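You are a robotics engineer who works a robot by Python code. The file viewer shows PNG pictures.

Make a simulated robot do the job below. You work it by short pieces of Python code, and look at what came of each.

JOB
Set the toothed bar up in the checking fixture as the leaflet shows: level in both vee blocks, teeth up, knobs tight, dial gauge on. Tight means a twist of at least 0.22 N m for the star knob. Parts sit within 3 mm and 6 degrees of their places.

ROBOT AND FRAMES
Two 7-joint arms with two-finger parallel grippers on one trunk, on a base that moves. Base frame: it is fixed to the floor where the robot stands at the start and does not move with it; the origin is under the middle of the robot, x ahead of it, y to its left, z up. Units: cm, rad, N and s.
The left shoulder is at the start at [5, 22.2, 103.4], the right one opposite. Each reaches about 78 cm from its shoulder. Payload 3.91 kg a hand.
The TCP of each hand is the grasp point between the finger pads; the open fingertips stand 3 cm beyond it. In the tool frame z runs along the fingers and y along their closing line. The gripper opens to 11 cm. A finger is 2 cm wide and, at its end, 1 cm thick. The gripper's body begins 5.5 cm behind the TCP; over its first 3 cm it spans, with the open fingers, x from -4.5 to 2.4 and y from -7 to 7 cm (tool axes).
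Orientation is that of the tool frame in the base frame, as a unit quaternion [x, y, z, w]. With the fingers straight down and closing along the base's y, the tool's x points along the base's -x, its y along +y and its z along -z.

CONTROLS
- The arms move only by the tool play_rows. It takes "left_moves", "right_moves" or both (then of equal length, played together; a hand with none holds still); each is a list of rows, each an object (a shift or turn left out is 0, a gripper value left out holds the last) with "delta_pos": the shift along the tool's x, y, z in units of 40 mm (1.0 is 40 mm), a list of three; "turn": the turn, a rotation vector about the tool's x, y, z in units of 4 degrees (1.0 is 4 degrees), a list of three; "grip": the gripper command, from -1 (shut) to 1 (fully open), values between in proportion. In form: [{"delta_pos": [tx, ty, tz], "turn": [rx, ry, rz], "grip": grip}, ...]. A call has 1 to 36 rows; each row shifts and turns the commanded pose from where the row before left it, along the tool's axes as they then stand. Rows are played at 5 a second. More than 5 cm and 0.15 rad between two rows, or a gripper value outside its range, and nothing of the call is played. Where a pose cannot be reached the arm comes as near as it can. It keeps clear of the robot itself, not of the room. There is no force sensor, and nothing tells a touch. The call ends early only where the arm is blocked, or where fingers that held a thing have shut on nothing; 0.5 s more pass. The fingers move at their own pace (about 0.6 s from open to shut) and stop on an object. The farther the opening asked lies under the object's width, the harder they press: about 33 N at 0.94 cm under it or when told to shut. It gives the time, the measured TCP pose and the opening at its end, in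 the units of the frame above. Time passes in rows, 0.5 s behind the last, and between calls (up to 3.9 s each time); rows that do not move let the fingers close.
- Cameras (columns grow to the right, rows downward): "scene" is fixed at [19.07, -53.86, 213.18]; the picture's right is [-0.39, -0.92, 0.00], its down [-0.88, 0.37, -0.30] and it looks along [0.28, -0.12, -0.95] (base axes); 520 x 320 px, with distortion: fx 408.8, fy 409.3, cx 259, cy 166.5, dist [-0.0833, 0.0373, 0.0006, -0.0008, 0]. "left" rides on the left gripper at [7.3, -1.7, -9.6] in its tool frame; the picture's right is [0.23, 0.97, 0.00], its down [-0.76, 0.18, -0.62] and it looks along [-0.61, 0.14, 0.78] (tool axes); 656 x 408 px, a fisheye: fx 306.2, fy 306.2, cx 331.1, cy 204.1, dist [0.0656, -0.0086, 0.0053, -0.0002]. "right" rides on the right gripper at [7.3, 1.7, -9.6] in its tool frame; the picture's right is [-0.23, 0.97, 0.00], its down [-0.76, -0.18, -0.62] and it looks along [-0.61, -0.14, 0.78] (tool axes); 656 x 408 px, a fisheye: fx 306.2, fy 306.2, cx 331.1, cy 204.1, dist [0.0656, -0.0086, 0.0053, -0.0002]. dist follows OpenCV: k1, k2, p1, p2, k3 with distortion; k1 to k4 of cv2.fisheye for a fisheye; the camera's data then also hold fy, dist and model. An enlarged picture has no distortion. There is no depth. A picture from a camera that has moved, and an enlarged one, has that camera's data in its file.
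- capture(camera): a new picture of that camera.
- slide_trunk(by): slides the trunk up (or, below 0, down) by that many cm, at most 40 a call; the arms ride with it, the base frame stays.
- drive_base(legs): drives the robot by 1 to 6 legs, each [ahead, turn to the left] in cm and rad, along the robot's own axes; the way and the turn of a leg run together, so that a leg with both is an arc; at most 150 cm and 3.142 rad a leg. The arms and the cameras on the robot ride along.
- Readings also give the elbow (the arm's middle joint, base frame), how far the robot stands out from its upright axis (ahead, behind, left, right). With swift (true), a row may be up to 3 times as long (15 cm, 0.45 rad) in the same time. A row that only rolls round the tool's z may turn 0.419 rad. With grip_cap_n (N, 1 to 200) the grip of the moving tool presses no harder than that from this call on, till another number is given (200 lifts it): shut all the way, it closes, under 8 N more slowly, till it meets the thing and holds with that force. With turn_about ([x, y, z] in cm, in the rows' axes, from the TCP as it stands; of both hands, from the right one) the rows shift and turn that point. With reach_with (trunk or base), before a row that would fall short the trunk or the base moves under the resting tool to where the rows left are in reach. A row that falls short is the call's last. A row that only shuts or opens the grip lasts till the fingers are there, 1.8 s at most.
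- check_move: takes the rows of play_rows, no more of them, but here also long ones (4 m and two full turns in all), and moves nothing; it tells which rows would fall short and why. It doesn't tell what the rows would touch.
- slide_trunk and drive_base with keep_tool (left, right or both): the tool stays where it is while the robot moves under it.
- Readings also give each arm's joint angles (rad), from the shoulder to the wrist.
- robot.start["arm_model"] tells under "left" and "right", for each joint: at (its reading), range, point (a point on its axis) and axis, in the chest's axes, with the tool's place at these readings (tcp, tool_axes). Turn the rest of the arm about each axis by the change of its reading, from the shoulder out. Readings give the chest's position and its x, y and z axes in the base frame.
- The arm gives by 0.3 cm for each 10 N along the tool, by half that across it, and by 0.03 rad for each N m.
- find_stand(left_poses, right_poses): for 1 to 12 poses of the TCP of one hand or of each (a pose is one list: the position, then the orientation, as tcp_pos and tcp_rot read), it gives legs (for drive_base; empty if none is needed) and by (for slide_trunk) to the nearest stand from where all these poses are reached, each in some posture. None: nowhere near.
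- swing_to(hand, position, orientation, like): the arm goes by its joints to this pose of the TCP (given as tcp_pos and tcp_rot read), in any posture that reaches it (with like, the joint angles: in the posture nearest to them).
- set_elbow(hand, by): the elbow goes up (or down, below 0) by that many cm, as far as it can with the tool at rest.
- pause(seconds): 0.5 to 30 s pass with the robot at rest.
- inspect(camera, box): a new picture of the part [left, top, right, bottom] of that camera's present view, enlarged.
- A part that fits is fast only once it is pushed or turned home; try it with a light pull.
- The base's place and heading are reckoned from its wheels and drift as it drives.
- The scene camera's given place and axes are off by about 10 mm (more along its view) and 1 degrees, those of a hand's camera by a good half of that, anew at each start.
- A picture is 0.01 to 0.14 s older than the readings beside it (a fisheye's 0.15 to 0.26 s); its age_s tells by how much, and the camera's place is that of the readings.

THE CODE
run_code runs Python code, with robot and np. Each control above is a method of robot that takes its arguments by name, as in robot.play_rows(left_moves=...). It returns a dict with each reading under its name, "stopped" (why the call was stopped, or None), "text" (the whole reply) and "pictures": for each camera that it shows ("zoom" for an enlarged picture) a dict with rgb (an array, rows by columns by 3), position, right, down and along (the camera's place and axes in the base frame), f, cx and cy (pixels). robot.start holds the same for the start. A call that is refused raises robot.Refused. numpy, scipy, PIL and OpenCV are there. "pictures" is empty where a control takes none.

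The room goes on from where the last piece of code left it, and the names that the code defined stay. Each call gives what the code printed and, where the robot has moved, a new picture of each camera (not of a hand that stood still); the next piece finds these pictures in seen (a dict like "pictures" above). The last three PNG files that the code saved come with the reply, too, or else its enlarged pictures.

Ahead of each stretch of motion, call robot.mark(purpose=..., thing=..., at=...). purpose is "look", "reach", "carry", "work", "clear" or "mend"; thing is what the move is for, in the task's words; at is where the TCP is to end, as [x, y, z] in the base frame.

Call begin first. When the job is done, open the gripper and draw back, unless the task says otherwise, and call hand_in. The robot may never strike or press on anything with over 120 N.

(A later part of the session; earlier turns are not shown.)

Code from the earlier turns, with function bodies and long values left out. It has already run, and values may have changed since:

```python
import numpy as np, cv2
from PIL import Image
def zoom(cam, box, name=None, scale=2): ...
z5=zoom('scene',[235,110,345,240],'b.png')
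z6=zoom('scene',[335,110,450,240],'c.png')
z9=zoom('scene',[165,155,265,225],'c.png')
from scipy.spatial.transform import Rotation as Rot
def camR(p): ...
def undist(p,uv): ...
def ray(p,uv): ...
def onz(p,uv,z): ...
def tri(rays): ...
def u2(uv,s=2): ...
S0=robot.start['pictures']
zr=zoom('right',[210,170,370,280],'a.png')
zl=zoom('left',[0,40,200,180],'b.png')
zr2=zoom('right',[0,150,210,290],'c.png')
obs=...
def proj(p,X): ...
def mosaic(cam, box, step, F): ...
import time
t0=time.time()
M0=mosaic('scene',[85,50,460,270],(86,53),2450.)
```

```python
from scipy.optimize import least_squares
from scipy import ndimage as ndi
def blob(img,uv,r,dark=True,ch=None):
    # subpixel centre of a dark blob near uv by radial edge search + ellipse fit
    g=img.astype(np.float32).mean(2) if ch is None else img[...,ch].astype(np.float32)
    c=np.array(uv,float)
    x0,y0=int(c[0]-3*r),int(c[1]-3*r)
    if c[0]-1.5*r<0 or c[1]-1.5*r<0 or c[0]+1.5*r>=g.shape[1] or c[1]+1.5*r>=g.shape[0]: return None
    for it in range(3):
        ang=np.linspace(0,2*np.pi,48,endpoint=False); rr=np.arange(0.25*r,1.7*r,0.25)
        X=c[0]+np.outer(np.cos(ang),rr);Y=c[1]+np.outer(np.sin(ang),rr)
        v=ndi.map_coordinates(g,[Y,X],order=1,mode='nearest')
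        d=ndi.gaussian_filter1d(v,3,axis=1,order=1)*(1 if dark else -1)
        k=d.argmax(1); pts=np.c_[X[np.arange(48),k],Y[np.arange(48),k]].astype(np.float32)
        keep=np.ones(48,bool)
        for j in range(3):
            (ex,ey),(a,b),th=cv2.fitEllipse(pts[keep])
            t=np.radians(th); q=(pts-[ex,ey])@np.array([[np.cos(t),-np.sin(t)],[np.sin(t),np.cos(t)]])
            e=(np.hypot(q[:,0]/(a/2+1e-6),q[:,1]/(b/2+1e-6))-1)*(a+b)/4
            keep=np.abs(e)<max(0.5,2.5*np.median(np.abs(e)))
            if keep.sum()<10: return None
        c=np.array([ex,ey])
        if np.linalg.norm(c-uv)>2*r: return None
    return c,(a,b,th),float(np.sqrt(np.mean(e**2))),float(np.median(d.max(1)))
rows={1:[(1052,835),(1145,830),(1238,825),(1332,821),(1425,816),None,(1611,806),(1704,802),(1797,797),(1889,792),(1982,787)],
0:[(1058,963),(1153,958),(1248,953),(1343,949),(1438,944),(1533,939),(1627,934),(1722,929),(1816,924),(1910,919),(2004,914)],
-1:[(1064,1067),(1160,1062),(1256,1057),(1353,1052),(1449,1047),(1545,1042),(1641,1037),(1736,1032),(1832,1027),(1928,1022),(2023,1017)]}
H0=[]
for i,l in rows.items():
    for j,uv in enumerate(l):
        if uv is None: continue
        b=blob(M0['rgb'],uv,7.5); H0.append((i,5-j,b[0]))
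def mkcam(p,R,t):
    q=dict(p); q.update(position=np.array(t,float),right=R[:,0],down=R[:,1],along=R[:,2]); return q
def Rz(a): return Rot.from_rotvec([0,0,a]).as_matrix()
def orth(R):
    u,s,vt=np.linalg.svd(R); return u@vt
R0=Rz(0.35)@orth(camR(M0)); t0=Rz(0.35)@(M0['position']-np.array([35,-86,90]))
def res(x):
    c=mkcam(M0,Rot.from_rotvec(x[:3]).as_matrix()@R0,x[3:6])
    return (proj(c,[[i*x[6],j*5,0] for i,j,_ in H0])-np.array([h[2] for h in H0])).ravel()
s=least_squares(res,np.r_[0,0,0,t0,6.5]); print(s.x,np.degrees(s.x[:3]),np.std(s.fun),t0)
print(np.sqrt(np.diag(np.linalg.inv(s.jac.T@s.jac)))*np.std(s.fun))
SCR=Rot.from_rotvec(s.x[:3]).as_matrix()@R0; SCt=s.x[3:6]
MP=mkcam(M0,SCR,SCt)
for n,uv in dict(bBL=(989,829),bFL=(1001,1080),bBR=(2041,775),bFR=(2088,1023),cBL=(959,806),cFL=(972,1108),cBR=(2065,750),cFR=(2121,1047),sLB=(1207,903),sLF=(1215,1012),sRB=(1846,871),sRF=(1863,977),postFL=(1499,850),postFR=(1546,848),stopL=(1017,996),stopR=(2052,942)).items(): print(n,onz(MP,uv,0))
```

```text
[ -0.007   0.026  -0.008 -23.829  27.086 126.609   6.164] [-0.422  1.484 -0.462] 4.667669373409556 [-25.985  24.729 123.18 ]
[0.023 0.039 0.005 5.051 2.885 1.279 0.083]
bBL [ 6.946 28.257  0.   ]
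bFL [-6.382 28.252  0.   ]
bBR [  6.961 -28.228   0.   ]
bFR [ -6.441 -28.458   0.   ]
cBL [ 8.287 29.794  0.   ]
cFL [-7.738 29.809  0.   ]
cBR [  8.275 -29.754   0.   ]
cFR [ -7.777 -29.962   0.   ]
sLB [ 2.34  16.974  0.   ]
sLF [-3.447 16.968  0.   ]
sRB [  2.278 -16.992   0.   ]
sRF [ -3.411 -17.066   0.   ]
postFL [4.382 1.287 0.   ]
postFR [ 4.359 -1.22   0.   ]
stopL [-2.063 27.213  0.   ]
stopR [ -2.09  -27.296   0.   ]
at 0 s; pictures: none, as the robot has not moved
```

```python
def res(x):
    c=mkcam(M0,Rot.from_rotvec(x[:3]).as_matrix()@R0,x[3:6])
    ru={1:x[6],0:0,-1:x[7]}
    return (proj(c,[[ru[i],j*5,0] for i,j,_ in H0])-np.array([h[2] for h in H0])).ravel()
s=least_squares(res,np.r_[0,0,0,t0,6.5,-5.5]); print(s.x,np.degrees(s.x[:3]),np.std(s.fun),t0)
print(np.sqrt(np.diag(np.linalg.inv(s.jac.T@s.jac)))*np.std(s.fun))
SCR=Rot.from_rotvec(s.x[:3]).as_matrix()@R0; SCt=s.x[3:6]
MP=mkcam(M0,SCR,SCt)
for n,uv in dict(bBL=(989,829),bFL=(1001,1080),bBR=(2041,775),bFR=(2088,1023),cBL=(959,806),cFL=(972,1108),cBR=(2065,750),cFR=(2121,1047),sLB=(1207,903),sLF=(1215,1012),sRB=(1846,871),sRF=(1863,977),postFL=(1499,850),postFR=(1546,848),stopL=(1017,996),stopR=(2052,942)).items(): print(n,onz(MP,uv,0))
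```

```text
[  0.001  -0.014  -0.006 -28.541  25.972 126.004   7.003  -5.498] [ 0.076 -0.822 -0.33 ] 0.11825479034443769 [-25.985  24.729 123.18 ]
[0.001 0.001 0.    0.134 0.072 0.033 0.004 0.003]
bBL [ 7.515 28.313  0.   ]
bFL [-5.978 28.269  0.   ]
bBR [  7.535 -28.301   0.   ]
bFR [ -5.981 -28.327   0.   ]
cBL [ 8.879 29.864  0.   ]
cFL [-7.346 29.825  0.   ]
cBR [  8.867 -29.845   0.   ]
cFR [ -7.321 -29.801   0.   ]
sLB [ 2.844 16.973  0.   ]
sLF [-3.008 16.971  0.   ]
sRB [  2.794 -17.019   0.   ]
sRF [ -2.944 -17.027   0.   ]
postFL [4.918 1.242 0.   ]
postFR [ 4.895 -1.268  0.   ]
stopL [-1.617 27.239  0.   ]
stopR [ -1.607 -27.235   0.   ]
at 0 s; pictures: none, as the robot has not moved
```

```python
ru={1:7.,0:0.,-1:-5.5}
HOLES=np.array([[ru[i],j*5,0] for i,j,_ in H0])
def pnp(p,X,uv,R,t):
    def res(x): return (proj(mkcam(p,Rot.from_rotvec(x[:3]).as_matrix()@R,x[3:6]),X)-uv).ravel()
    s=least_squares(res,np.r_[0,0,0,t],loss='soft_l1',f_scale=0.5)
    return Rot.from_rotvec(s.x[:3]).as_matrix()@R,s.x[3:6],s.fun.reshape(-1,2)
SCR,SCt,e=pnp(M0,HOLES,np.array([h[2] for h in H0]),SCR,SCt); MP=mkcam(M0,SCR,SCt); print(SCt,e.std())
def sc(p): return mkcam(p,SCR,SCt)
# right camera, by hand-picked holes
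pts=[((-5.5,-25),(75,408)),((-5.5,-20),(201,418)),((-5.5,0),(686,458)),((-5.5,20),(1143,497)),((0,-20),(178,511)),((0,0),(634,546)),((0,20),(1066,579)),((7,-20),(291,623)),((7,15),(1007,673))]
X=np.array([[a,b,0] for (a,b),_ in pts],float); uv=np.array([u2(q) for _,q in pts])
Rr,tr,e=pnp(zr2,X,uv,Rz(0.35)@orth(camR(zr2)),Rz(0.35)@(zr2['position']-[35,-86,88])); print(tr,e.std())
MR0=mosaic('right',[0,130,480,320],(109,109),1500.)
ML0=mosaic('left',[0,0,280,340],(109,109),1000.)
print(MR0['rgb'].shape,ML0['rgb'].shape)
Image.fromarray(MR0['rgb']).save('mr0.png');Image.fromarray(ML0['rgb']).save('ml0.png')
```

```text
[-28.509  25.985 126.007] 0.11907092217744077
[-33.375  43.544  65.151] 13.287091773190395
(1881, 3396, 3) (3016, 1986, 3)
at 0 s; pictures: none, as the robot has not moved
```

```python
pts=[((-5.5,-20),(75,408)),((-5.5,-15),(201,418)),((-5.5,5),(686,458)),((-5.5,25),(1143,497)),((0,-20),(178,511)),((0,0),(634,546)),((0,20),(1066,579)),((7,-20),(291,623)),((7,15),(1007,673))]
X=np.array([[a,b,0] for (a,b),_ in pts],float); uv=np.array([u2(q) for _,q in pts])
Rr,tr,e=pnp(zr2,X,uv,Rz(0.35)@orth(camR(zr2)),Rz(0.35)@(zr2['position']-[35,-86,88])); print(tr,e.std())
def ortho(p,c,half,res_,z=None):
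    # picture of the plane z=c[2] around c; right = -y, down = -x
    n=int(2*half/res_); g=(np.arange(n)-(n-1)/2)*res_
    A,B=np.meshgrid(g,g); X=np.stack([c[0]-B,c[1]-A,np.full_like(A,c[2])],-1).reshape(-1,3)
    uv=proj(p,X).reshape(n,n,2).astype(np.float32)
    im=cv2.remap(p['rgb'],uv[...,0],uv[...,1],cv2.INTER_CUBIC)
    return im,(lambda q:np.array([c[0]-(q[1]-(n-1)/2)*res_,c[1]-(q[0]-(n-1)/2)*res_,c[2]]))
def circ(p,c,rad,dark=True,tol=0.2):
    cc=(np.array(c)-p['position'])@camR(p)
    if cc[2]<1: return None
    uv=proj(p,c)[0]; h,w=p['rgb'].shape[:2]
    if not(8<uv[0]<w-8 and 8<uv[1]<h-8): return None
    rs=rad/15; im,back=ortho(p,c,rad*4,rs); n=im.shape[0]
    try: b=blob(im,((n-1)/2,(n-1)/2),15,dark)
    except Exception: return None
    if b is None: return None
    q,(a,bb,th),e,con=b
    if abs(a/30-1)>tol or abs(bb/30-1)>tol or e>1.2: return None
    return back(q),(a+bb)/2*rs,e,con
def locate(p,extra=(),its=2):
    for it in range(its):
        X=[];U=[]
        for h,rad in [(h,0.38) for h in HOLES]+list(extra):
            b=circ(p,h,rad)
            if b is not None: X.append(h);U.append(proj(p,b[0])[0])
        X=np.array(X);U=np.array(U)
        if len(X)<4: print('few',len(X)); return p,X,U,None
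        R,t,e=pnp(p,X,U,camR(p),p['position']); p=mkcam(p,R,t)
    return p,X,U,e
print([np.round(circ(MP,h,0.38)[1],2) for h in HOLES[:5]])
PR0,X,U,e=locate(mkcam(MR0,Rr,tr)); print(len(X),PR0['position'],e.std())
# plate pose in base frame according to right camera
Rb=orth(camR(MR0))@camR(PR0).T; tb=MR0['position']-Rb@PR0['position']; print('right',np.degrees(Rot.from_matrix(Rb).as_euler('ZYX')),tb)
Rb2=orth(camR(M0))@SCR.T; tb2=M0['position']-Rb2@SCt; print('scene',np.degrees(Rot.from_matrix(Rb2).as_euler('ZYX')),tb2)
def rc(p): return mkcam(p,camR(PR0),PR0['position'])
PT={}
for k,v in obs.items():
    rs=[ray(sc(p),u2(uv)) for p,uv in v if p['position'][2]>200]+[ray(rc(p),u2(uv)) for p,uv in v if p is zr or p is zr2]
    if len(rs)>1:
        x,e=tri(rs); PT[k]=x; print(k,x,np.round(e,3))
```

```text
[-35.76   49.697  40.357] 0.1495928775781114
[np.float64(0.77), np.float64(0.77), np.float64(0.77), np.float64(0.77), np.float64(0.77)]
26 [-35.891  49.614  40.347] 0.14441687983253487
right [-19.396  -0.153  -0.304] [ 36.427 -87.944  89.743]
scene [-19.723   0.807  -0.068] [ 35.414 -87.481  86.815]
strapA_h1 [-0.912 44.545  0.024] [0.022 0.022]
strapA_h2 [ 1.133 49.975 -0.   ] [0.025 0.025]
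knob1 [11.318 41.903  0.002] [0.012 0.012]
knob2 [13.829 35.122  0.   ] [0.012 0.012]
matcorner [-8.477 35.987 -2.267] [0.008 0.008]
studLF_top [-2.846 16.954  6.709] [0.022 0.022]
studLB_top [ 2.926 16.977  7.292] [0.045 0.045]
studLF_bot [-2.858 16.892 -0.2  ] [0.024 0.024]
studLB_bot [ 2.897 16.977  0.028] [0.018 0.018]
studRF_top [ -2.834 -17.028   6.685] [0.019 0.019]
studRB_top [  2.936 -17.012   7.518] [0.007 0.007]
studRF_bot [ -2.915 -16.99   -0.043] [0.018 0.018]
studRB_bot [  2.875 -16.952   0.053] [0.003 0.003]
post_top [ 6.253  0.019 10.403] [0.028 0.028]
boltBR [  7.488 -28.296   0.067] [0.006 0.006]
at 0 s; pictures: none, as the robot has not moved
```

View /workdir/runs/start0/ml0.png

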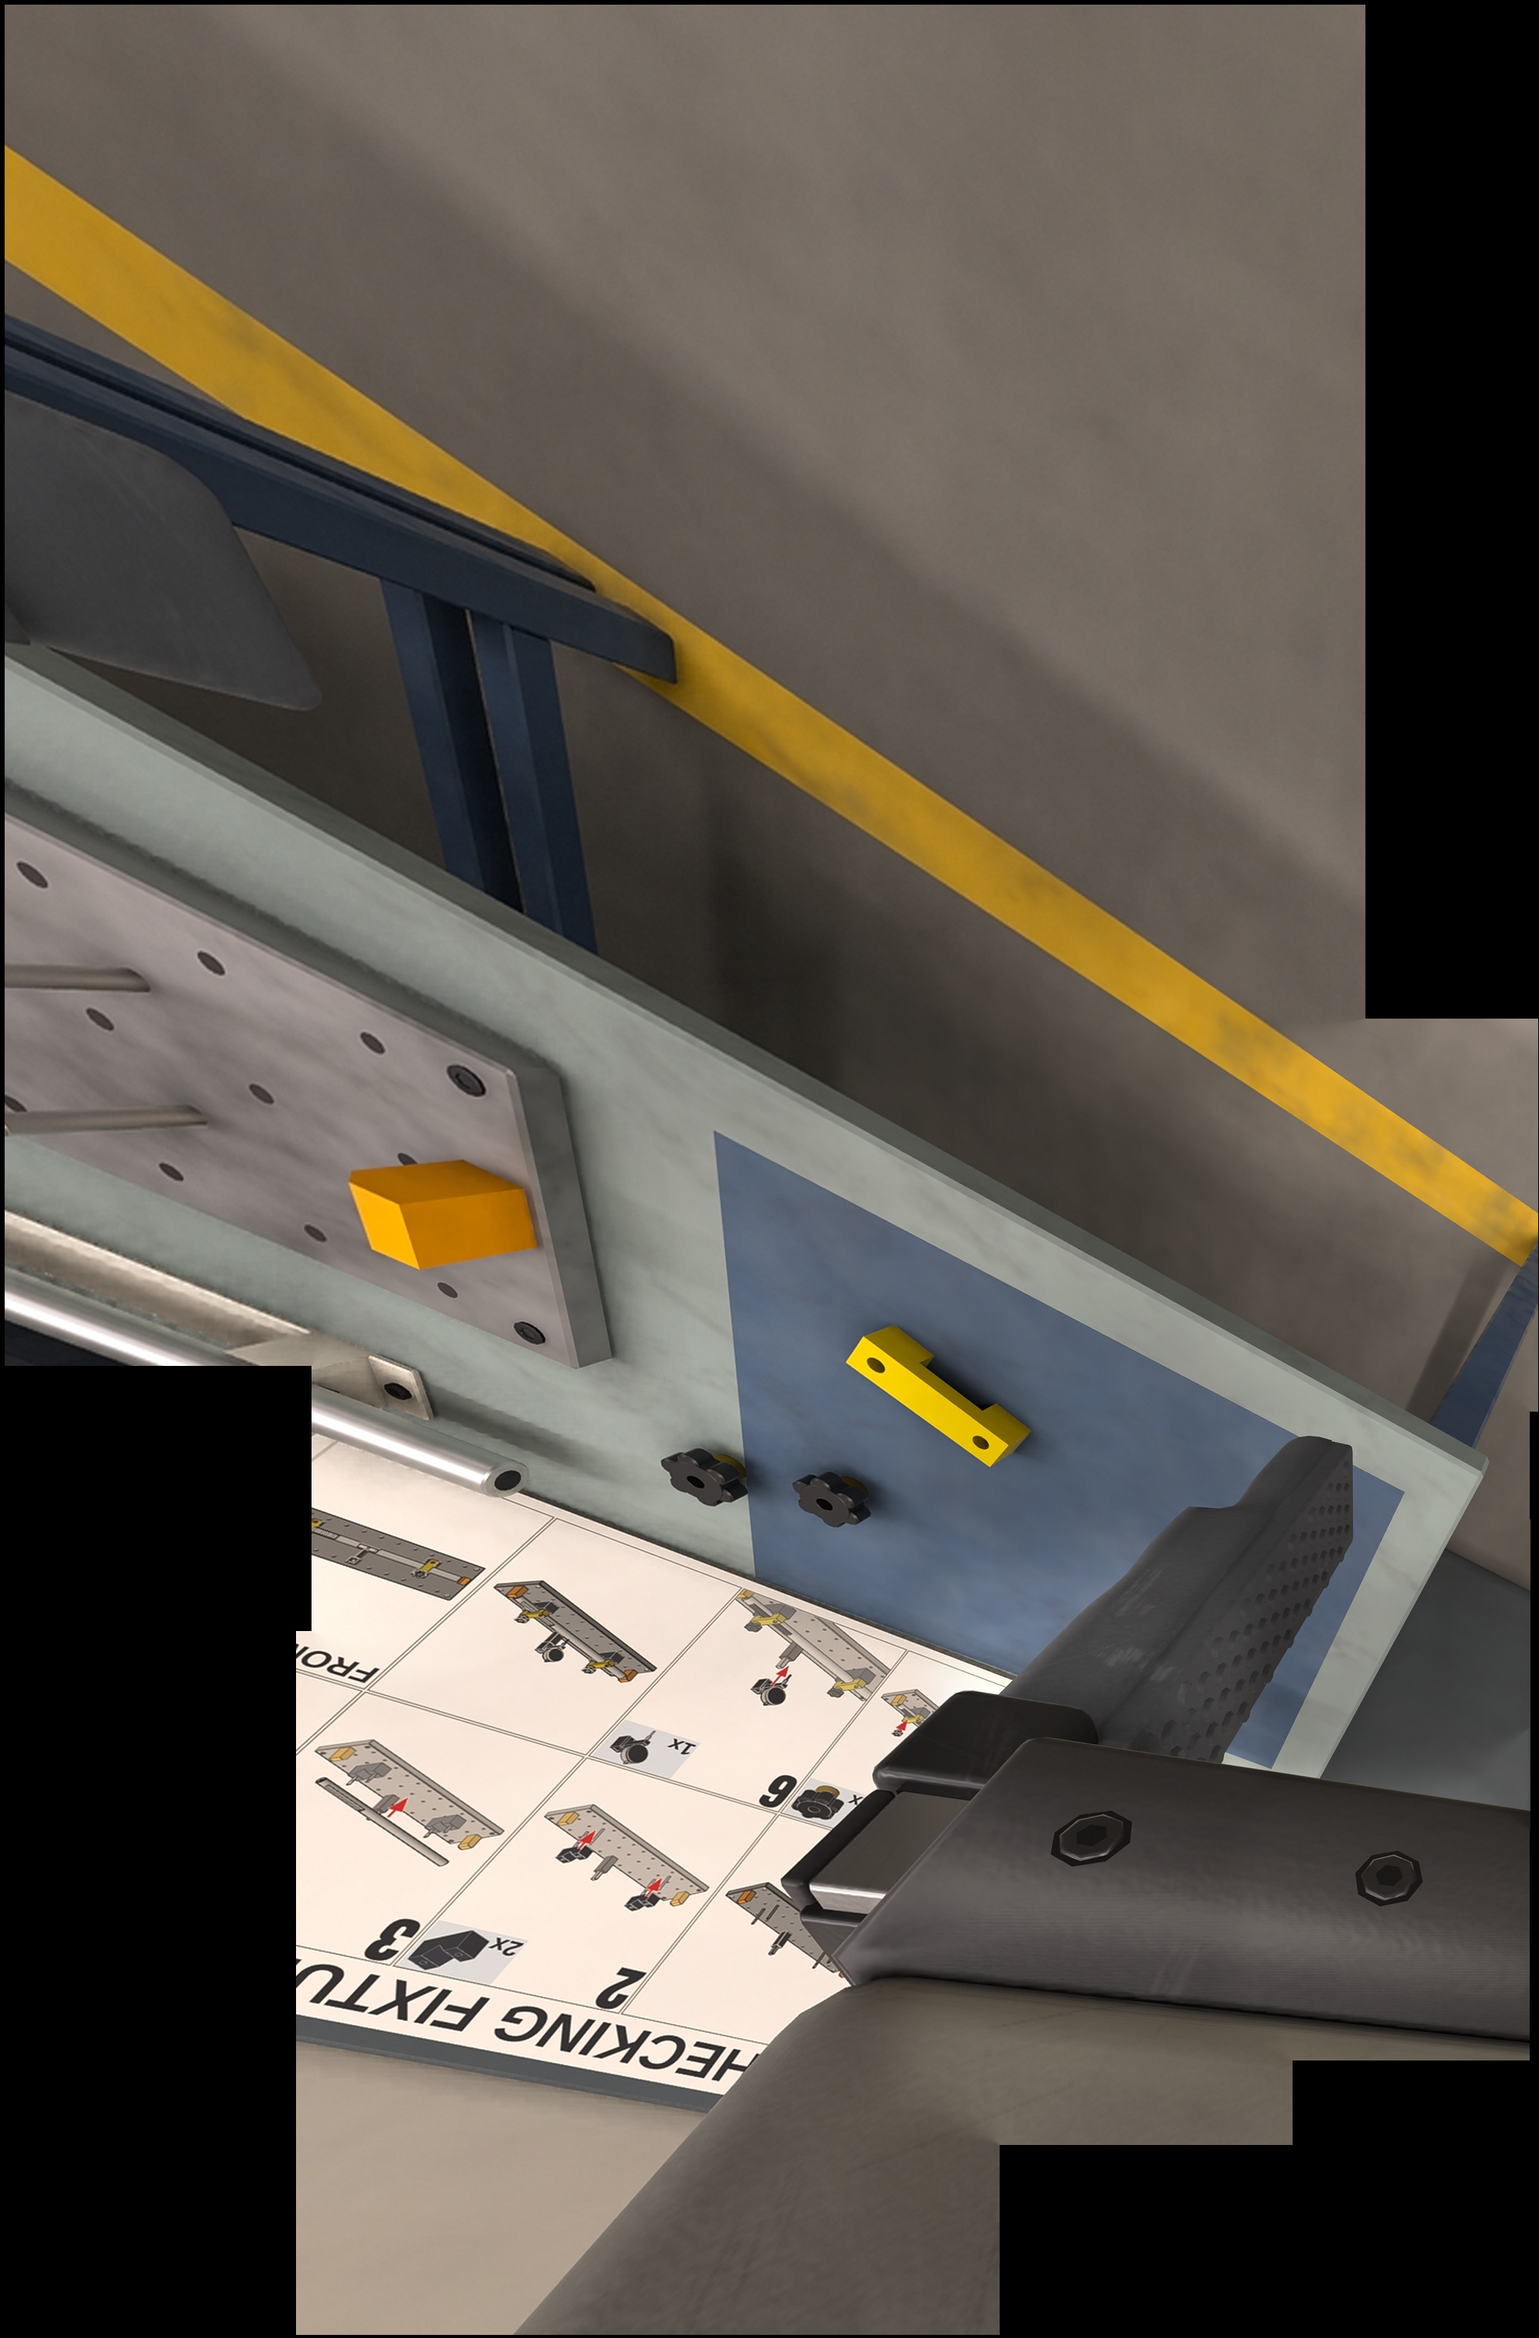

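```python
PT['boltFL']=np.array([-6,28.3,0.05]);PT['boltBL']=np.array([7.5,28.3,0.05])
ks=['strapA_h1','strapA_h2','knob1','knob2','matcorner','boltFL','boltBL']
X=np.array([PT[k] for k in ks]+[[-5.5,25,0],[0,20,0],[7,20,0],[7,25,0]]); uv=np.array([u2([q for p,q in obs[k] if p is zl][0]) for k in ks]+[u2(q) for q in [(172,374),(37,436),(102,605),(262,674)]])
Rl,tl,e=pnp(zl,X,uv,Rb.T@orth(camR(zl)),Rb.T@(zl['position']-tb)); print(tl,e.std())
Rb3=orth(camR(zl))@Rl.T; tb3=zl['position']-Rb3@tl; print('left',np.degrees(Rot.from_matrix(Rb3).as_euler('ZYX')),tb3)
print('cam dist',np.linalg.norm(tl-PR0['position']),np.linalg.norm(zl['position']-zr['position']))
def lc(p): return mkcam(p,Rl,tl)
k=1986/1567
for n,a,b in [('leaf_mid',(821,363),(597,1787)),('leaf_34',(1012,358),(371,1722)),('leaf_12',(623,369),(792,1847)),('leaf_b',(1020,557),(564,1546)),('barL',(1006,632),(516,1506)),('stopTop',(969,915),(428,1291))]:
    print(n,tri([ray(MP,a),ray(lc(ML0),np.array(b)*k)]))
ZT=-2.28
for n,uv in dict(tFL=(65,1258),tBL=(143,237),tFR=(2256,1143),tBR=(2050,147),leafBL=(465,585),leafBR=(1214,562),V1_FL=(1355,559),V1_FR=(1498,550),V2_FL=(195,501),V2_FR=(263,489),V2_BR=(249,365),gaugeFR=(327,669),gaugeBR=(329,630),SB_FL=(380,396),restFL=(1134,680),restFR=(1852,644)).items(): print(n,onz(MP,uv,ZT))
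for n,uv in dict(V1a=(1378,497),V1b=(1483,491),V2a=(193,357),V2b=(204,449)).items(): print(n,onz(MP,uv,ZT+4.2))
for n,uv in dict(SBa=(384,270),SBb=(390,360)).items(): print(n,onz(MP,uv,0))
for n,uv in dict(legL=(515,1320),legL2=(515,1275),legR=(1735,1253),legR2=(1727,1210),legR3=(1812,1248),wall=(50,686)).items(): print(n,onz(MP,uv,-89.5))
print('robot in plate frame',Rz(np.radians(19.5))@(-tb))
```

```text
[-37.653  74.453  45.798] 0.20405751915643627
left [-19.76   -0.122  -0.272] [ 37.073 -88.396  88.207]
cam dist 25.491140896055114 25.169334516430904
leaf_mid (array([30.456, 35.839, 10.079]), [0.001168104338798292, 0.0011681043387937926])
leaf_34 (array([30.168, 25.853, 10.237]), [0.041970218094708314, 0.041970218094715205])
leaf_12 (array([30.499, 46.123, 10.316]), [0.057211565016912706, 0.0572115650169111])
leaf_b (array([23.546, 25.951, -1.077]), [0.03900164052541756, 0.03900164052541342])
barL (array([18.076, 26.892,  1.625]), [0.004302674156606796, 0.004302674156608851])
stopTop (array([ 1.653, 29.433,  4.849]), [0.0044960362476383214, 0.004496036247628857])
tFL [-12.226  76.814  -2.28 ]
tBL [47.14  76.764 -2.28 ]
tFR [-12.315 -36.879  -2.28 ]
tBR [ 47.145 -36.846  -2.28 ]
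leafBL [23.968 57.185 -2.28 ]
leafBR [23.12  15.013 -2.28 ]
V1_FL [22.879  7.057 -2.28 ]
V1_FR [22.996 -1.056 -2.28 ]
V2_FL [29.935 72.672 -2.28 ]
V2_FR [30.475 68.841 -2.28 ]
V2_BR [38.385 70.055 -2.28 ]
gaugeFR [19.346 64.726 -2.28 ]
gaugeBR [21.663 64.714 -2.28 ]
SB_FL [35.988 62.386 -2.28 ]
restFL [16.319 19.952 -2.28 ]
restFR [ 16.32  -20.137  -2.28 ]
V1a [24.796  6.081  1.92 ]
V1b [24.846  0.273  1.92 ]
V2a [36.863 71.784  1.92 ]
V2b [31.144 70.833  1.92 ]
SBa [42.888 61.798  0.   ]
SBb [37.084 61.251  0.   ]
legL [ -8.432  72.416 -89.5  ]
legL2 [ -4.644  72.487 -89.5  ]
legR [ -8.317 -32.762 -89.5  ]
legR2 [ -4.633 -32.579 -89.5  ]
legR3 [ -8.244 -39.464 -89.5  ]
wall [ 51.563 116.797 -89.5  ]
robot in plate frame [-63.694  70.74  -89.743]
at 0 s; pictures: none, as the robot has not moved
```

```python
L0=lc(S0['left']); R0c=rc(S0['right']); SS=sc(S0['scene'])
for n,uv,z in [('leg2',(461,124),-89.5),('top2 corner',(493,166),-2.3),('top2 back',(546,232),-2.3),('top2 front far',(640,3),-2.3),('wall',(530,295),-89.5),('wall1',(425,245),-89.5),('wall0',(255,163),-89.5),('legL',(290,52),-89.5)]: print(n,onz(L0,uv,z))
for n,uv,z in [('leg2',(557,73),-89.5),('legL',(381,70),-89.5)]: print(n,onz(R0c,uv,z))
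a=zoom('scene',[80,270,200,320],'a.png')
b=zoom('left',[400,0,656,300],'b.png')
im,_=ortho(L0,np.array([-20,100,-89.5]),160,0.4); Image.fromarray(im).save('c.png')
```

```text
leg2 [-24.911 160.351 -89.5  ]
top2 corner [-30.974 117.251  -2.3  ]
top2 back [-27.662 146.816  -2.3  ]
top2 front far [-75.125 117.258  -2.3  ]
wall [ 43.448 344.765 -89.5  ]
wall1 [ 48.174 204.45  -89.5  ]
wall0 [ 51.239  85.676 -89.5  ]
legL [ -7.434  73.872 -89.5  ]
leg2 [-24.328 160.135 -89.5  ]
legL [ -7.359  74.487 -89.5  ]
at 0 s; pictures: a.png, b.png, c.png
```

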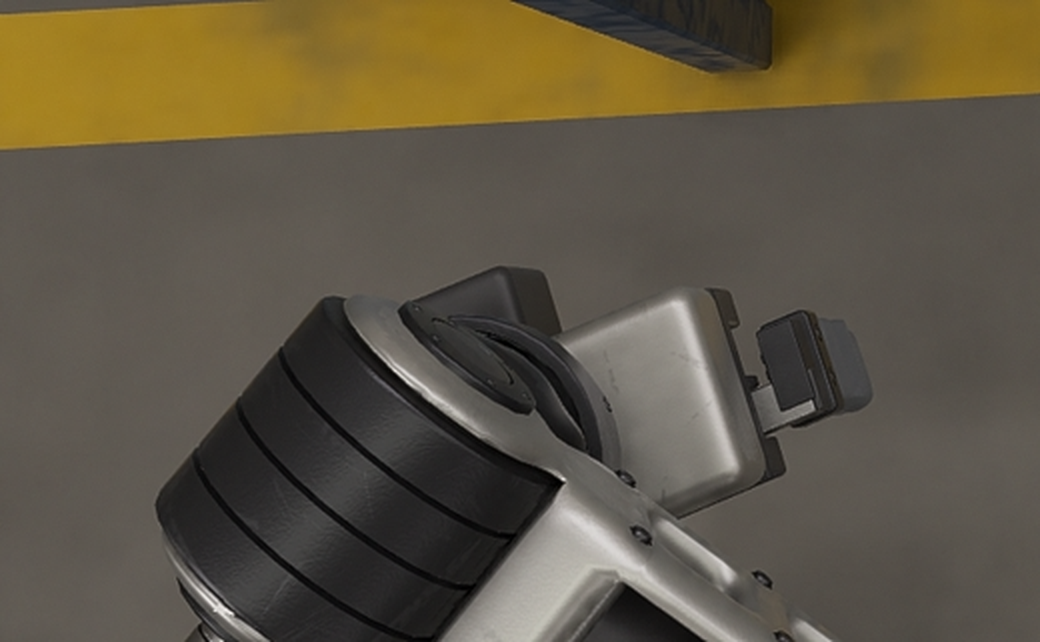

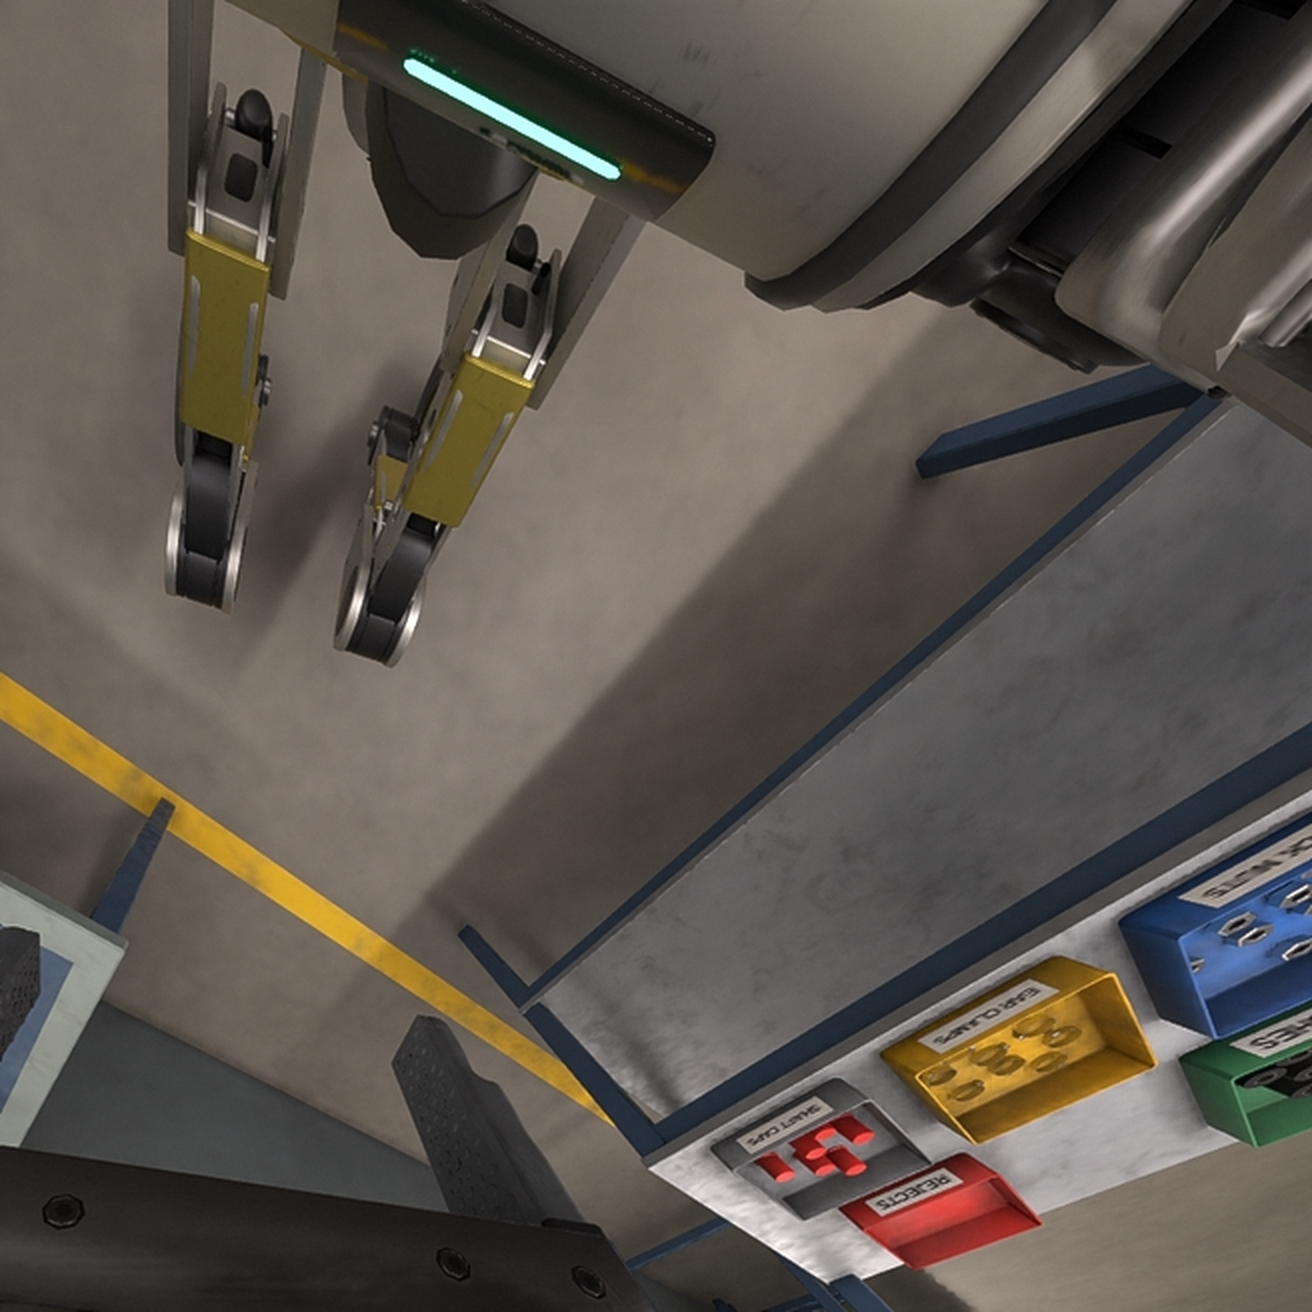

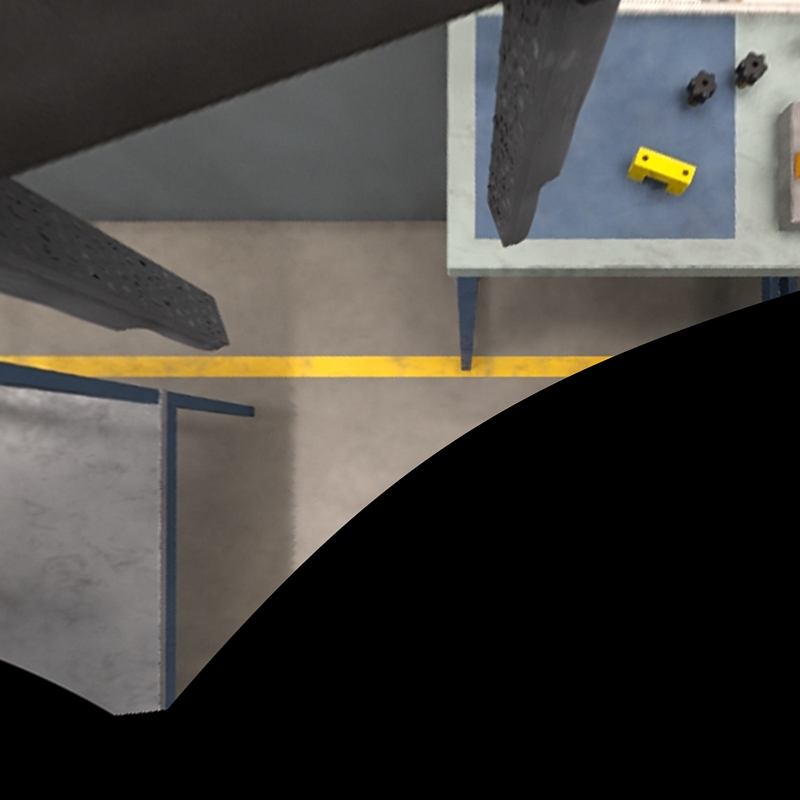

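```python
wa=zoom('left',[150,0,656,300],'a.png')
wb=zoom('right',[0,0,500,300],'b.png')
print(wa['f'],wb['f'])
```

```text
225.9 230.9
at 0 s; pictures: a.png, b.png
```

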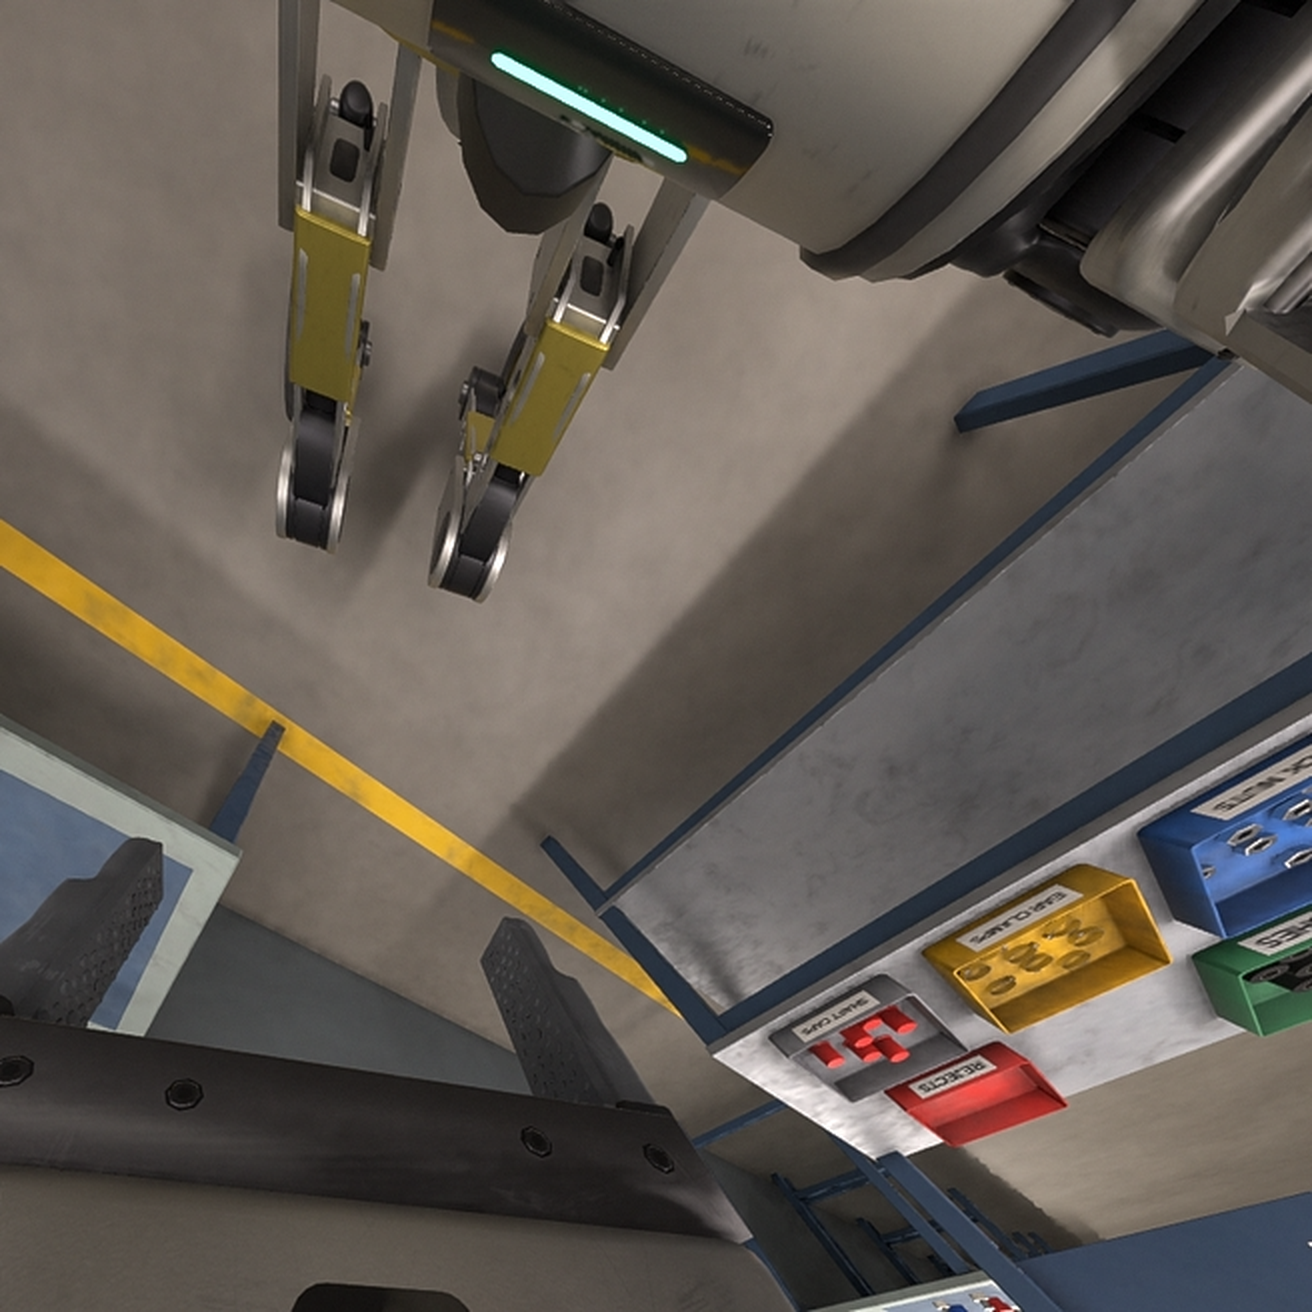

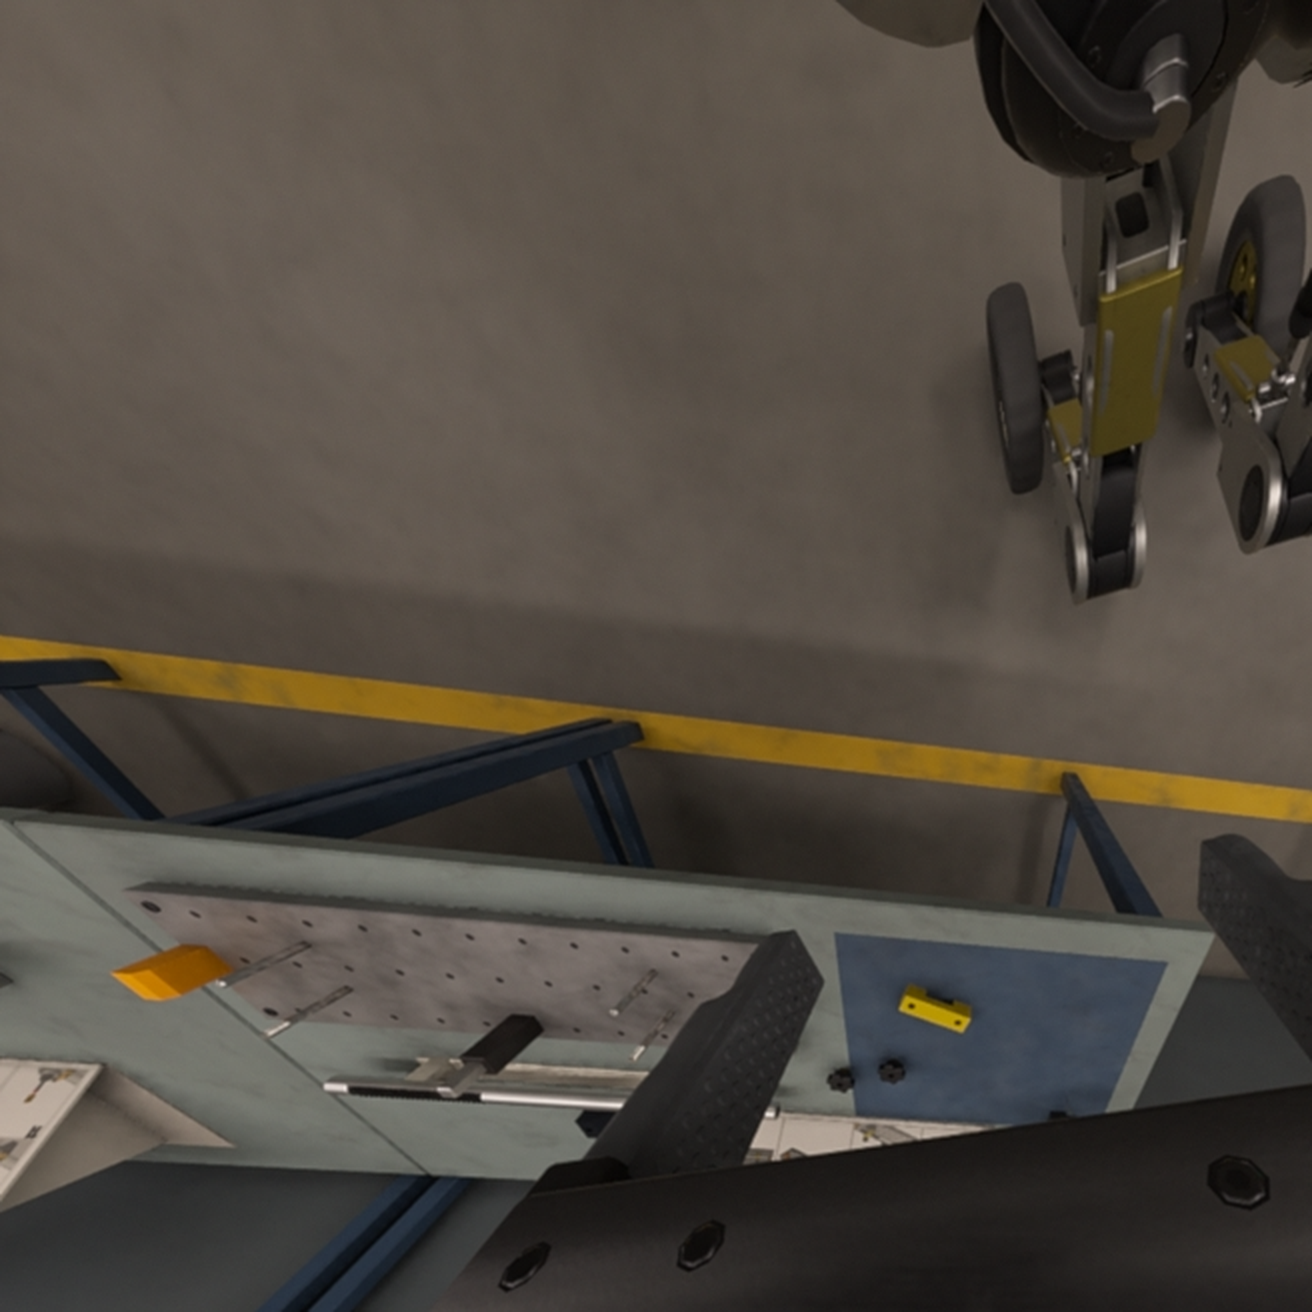

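```python
def sym(p,a,b):
    (o,d1),(_,d2)=ray(p,u2(a)),ray(p,u2(b))
    def f(t):
        A=o+t[0]*d1;B=o+t[1]*d2; return [A[0]-B[0],A[2]-B[2],A[1]+B[1]+0.1]
    t=least_squares(f,[30,30]).x; return o+t[0]*d1,o+t[1]*d2
print('led',sym(wa,(495,60),(683,157)))
print('lower edge',sym(wa,(428,52),(722,203)))
print('knee',tri([ray(wa,u2((308,545))),ray(wb,u2((1108,592)))]), sym(wa,(308,545),(460,595)))
a=zoom('scene',[440,75,520,150],'a.png')
b=zoom('scene',[176,120,222,148],'b.png')
c=zoom('scene',[218,112,286,138],'c.png')
```

```text
led (array([ 11.586,  -3.719, 102.595]), array([ 11.616,   3.619, 102.58 ]))
lower edge (array([ 11.694,  -5.97 , 102.003]), array([ 11.772,   5.869, 101.966]))
knee (array([ 20.175, -12.009,  42.29 ]), [0.7173535712034176, 0.7173535712034218]) (array([ 20.751, -12.324,  40.446]), array([20.937, 12.221, 40.434]))
at 0 s; pictures: a.png, b.png, c.png
```

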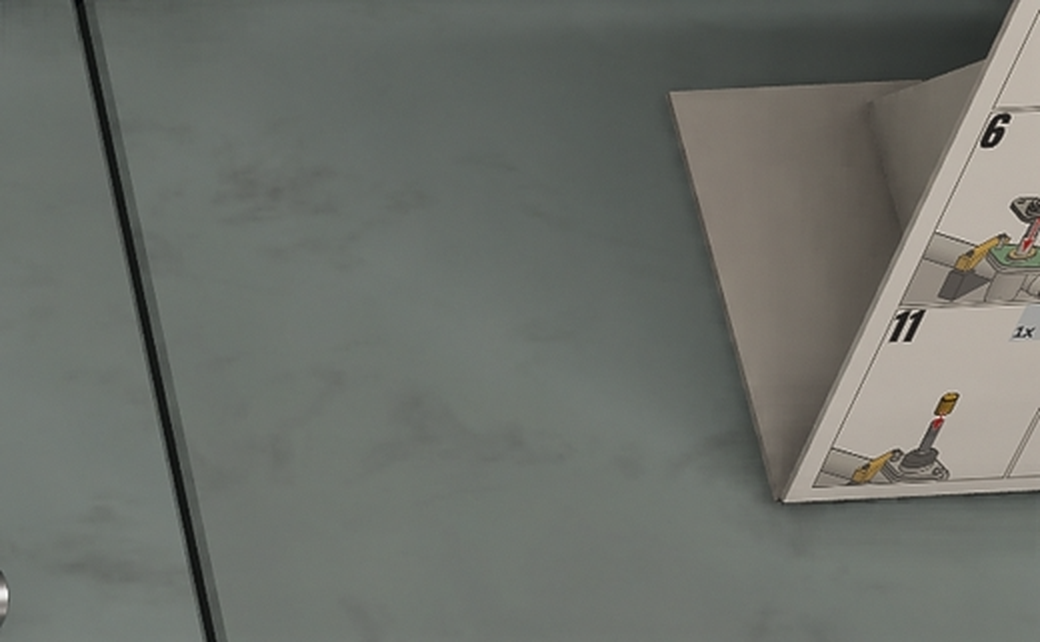

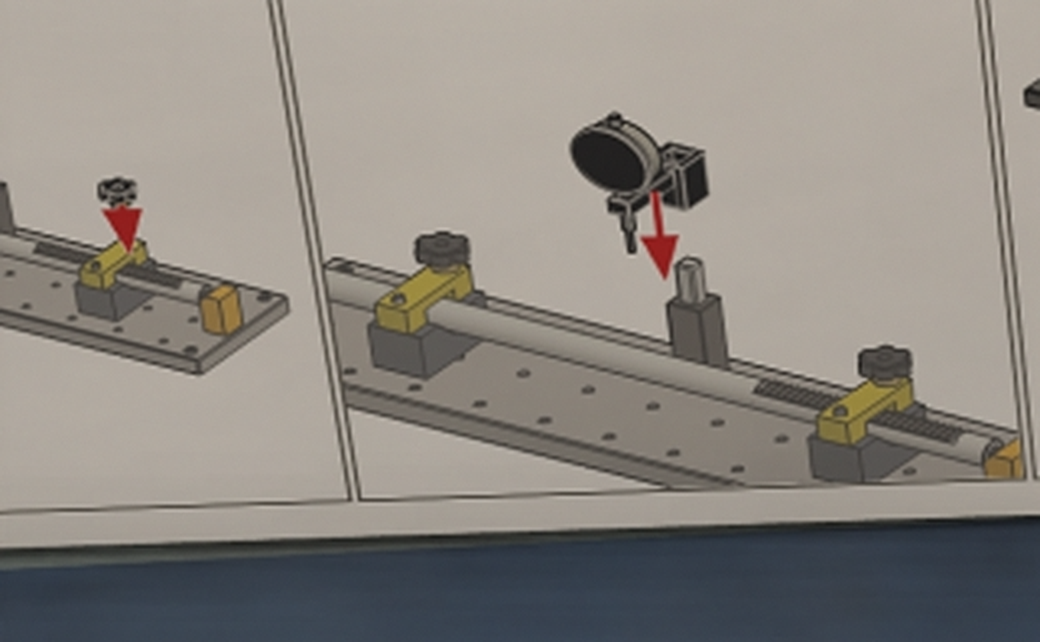

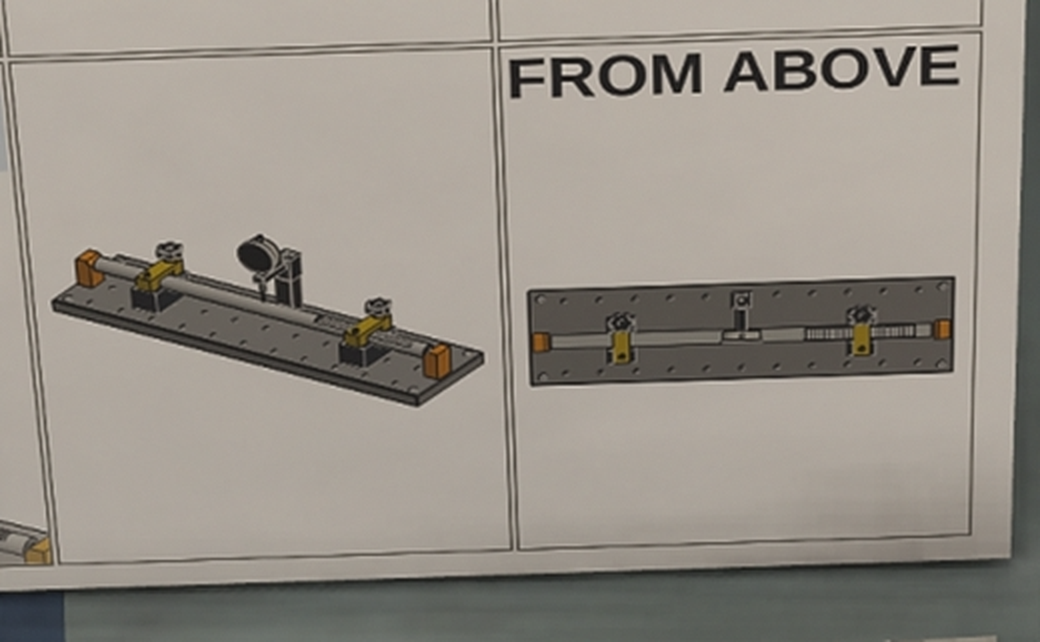

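```python
fa=zoom('right',[160,140,260,240]); fb=zoom('right',[430,85,530,185])
fc=zoom('left',[150,95,250,195]); fd=zoom('left',[395,145,495,245])
def gam(im,g=0.6): return (255*(im/255.)**g).astype(np.uint8)
Image.fromarray(gam(np.vstack([np.hstack([fa['rgb'],fb['rgb']]),np.hstack([fc['rgb'],fd['rgb']])]))).save('a.png')
```

```text
at 0 s; pictures: a.png
```

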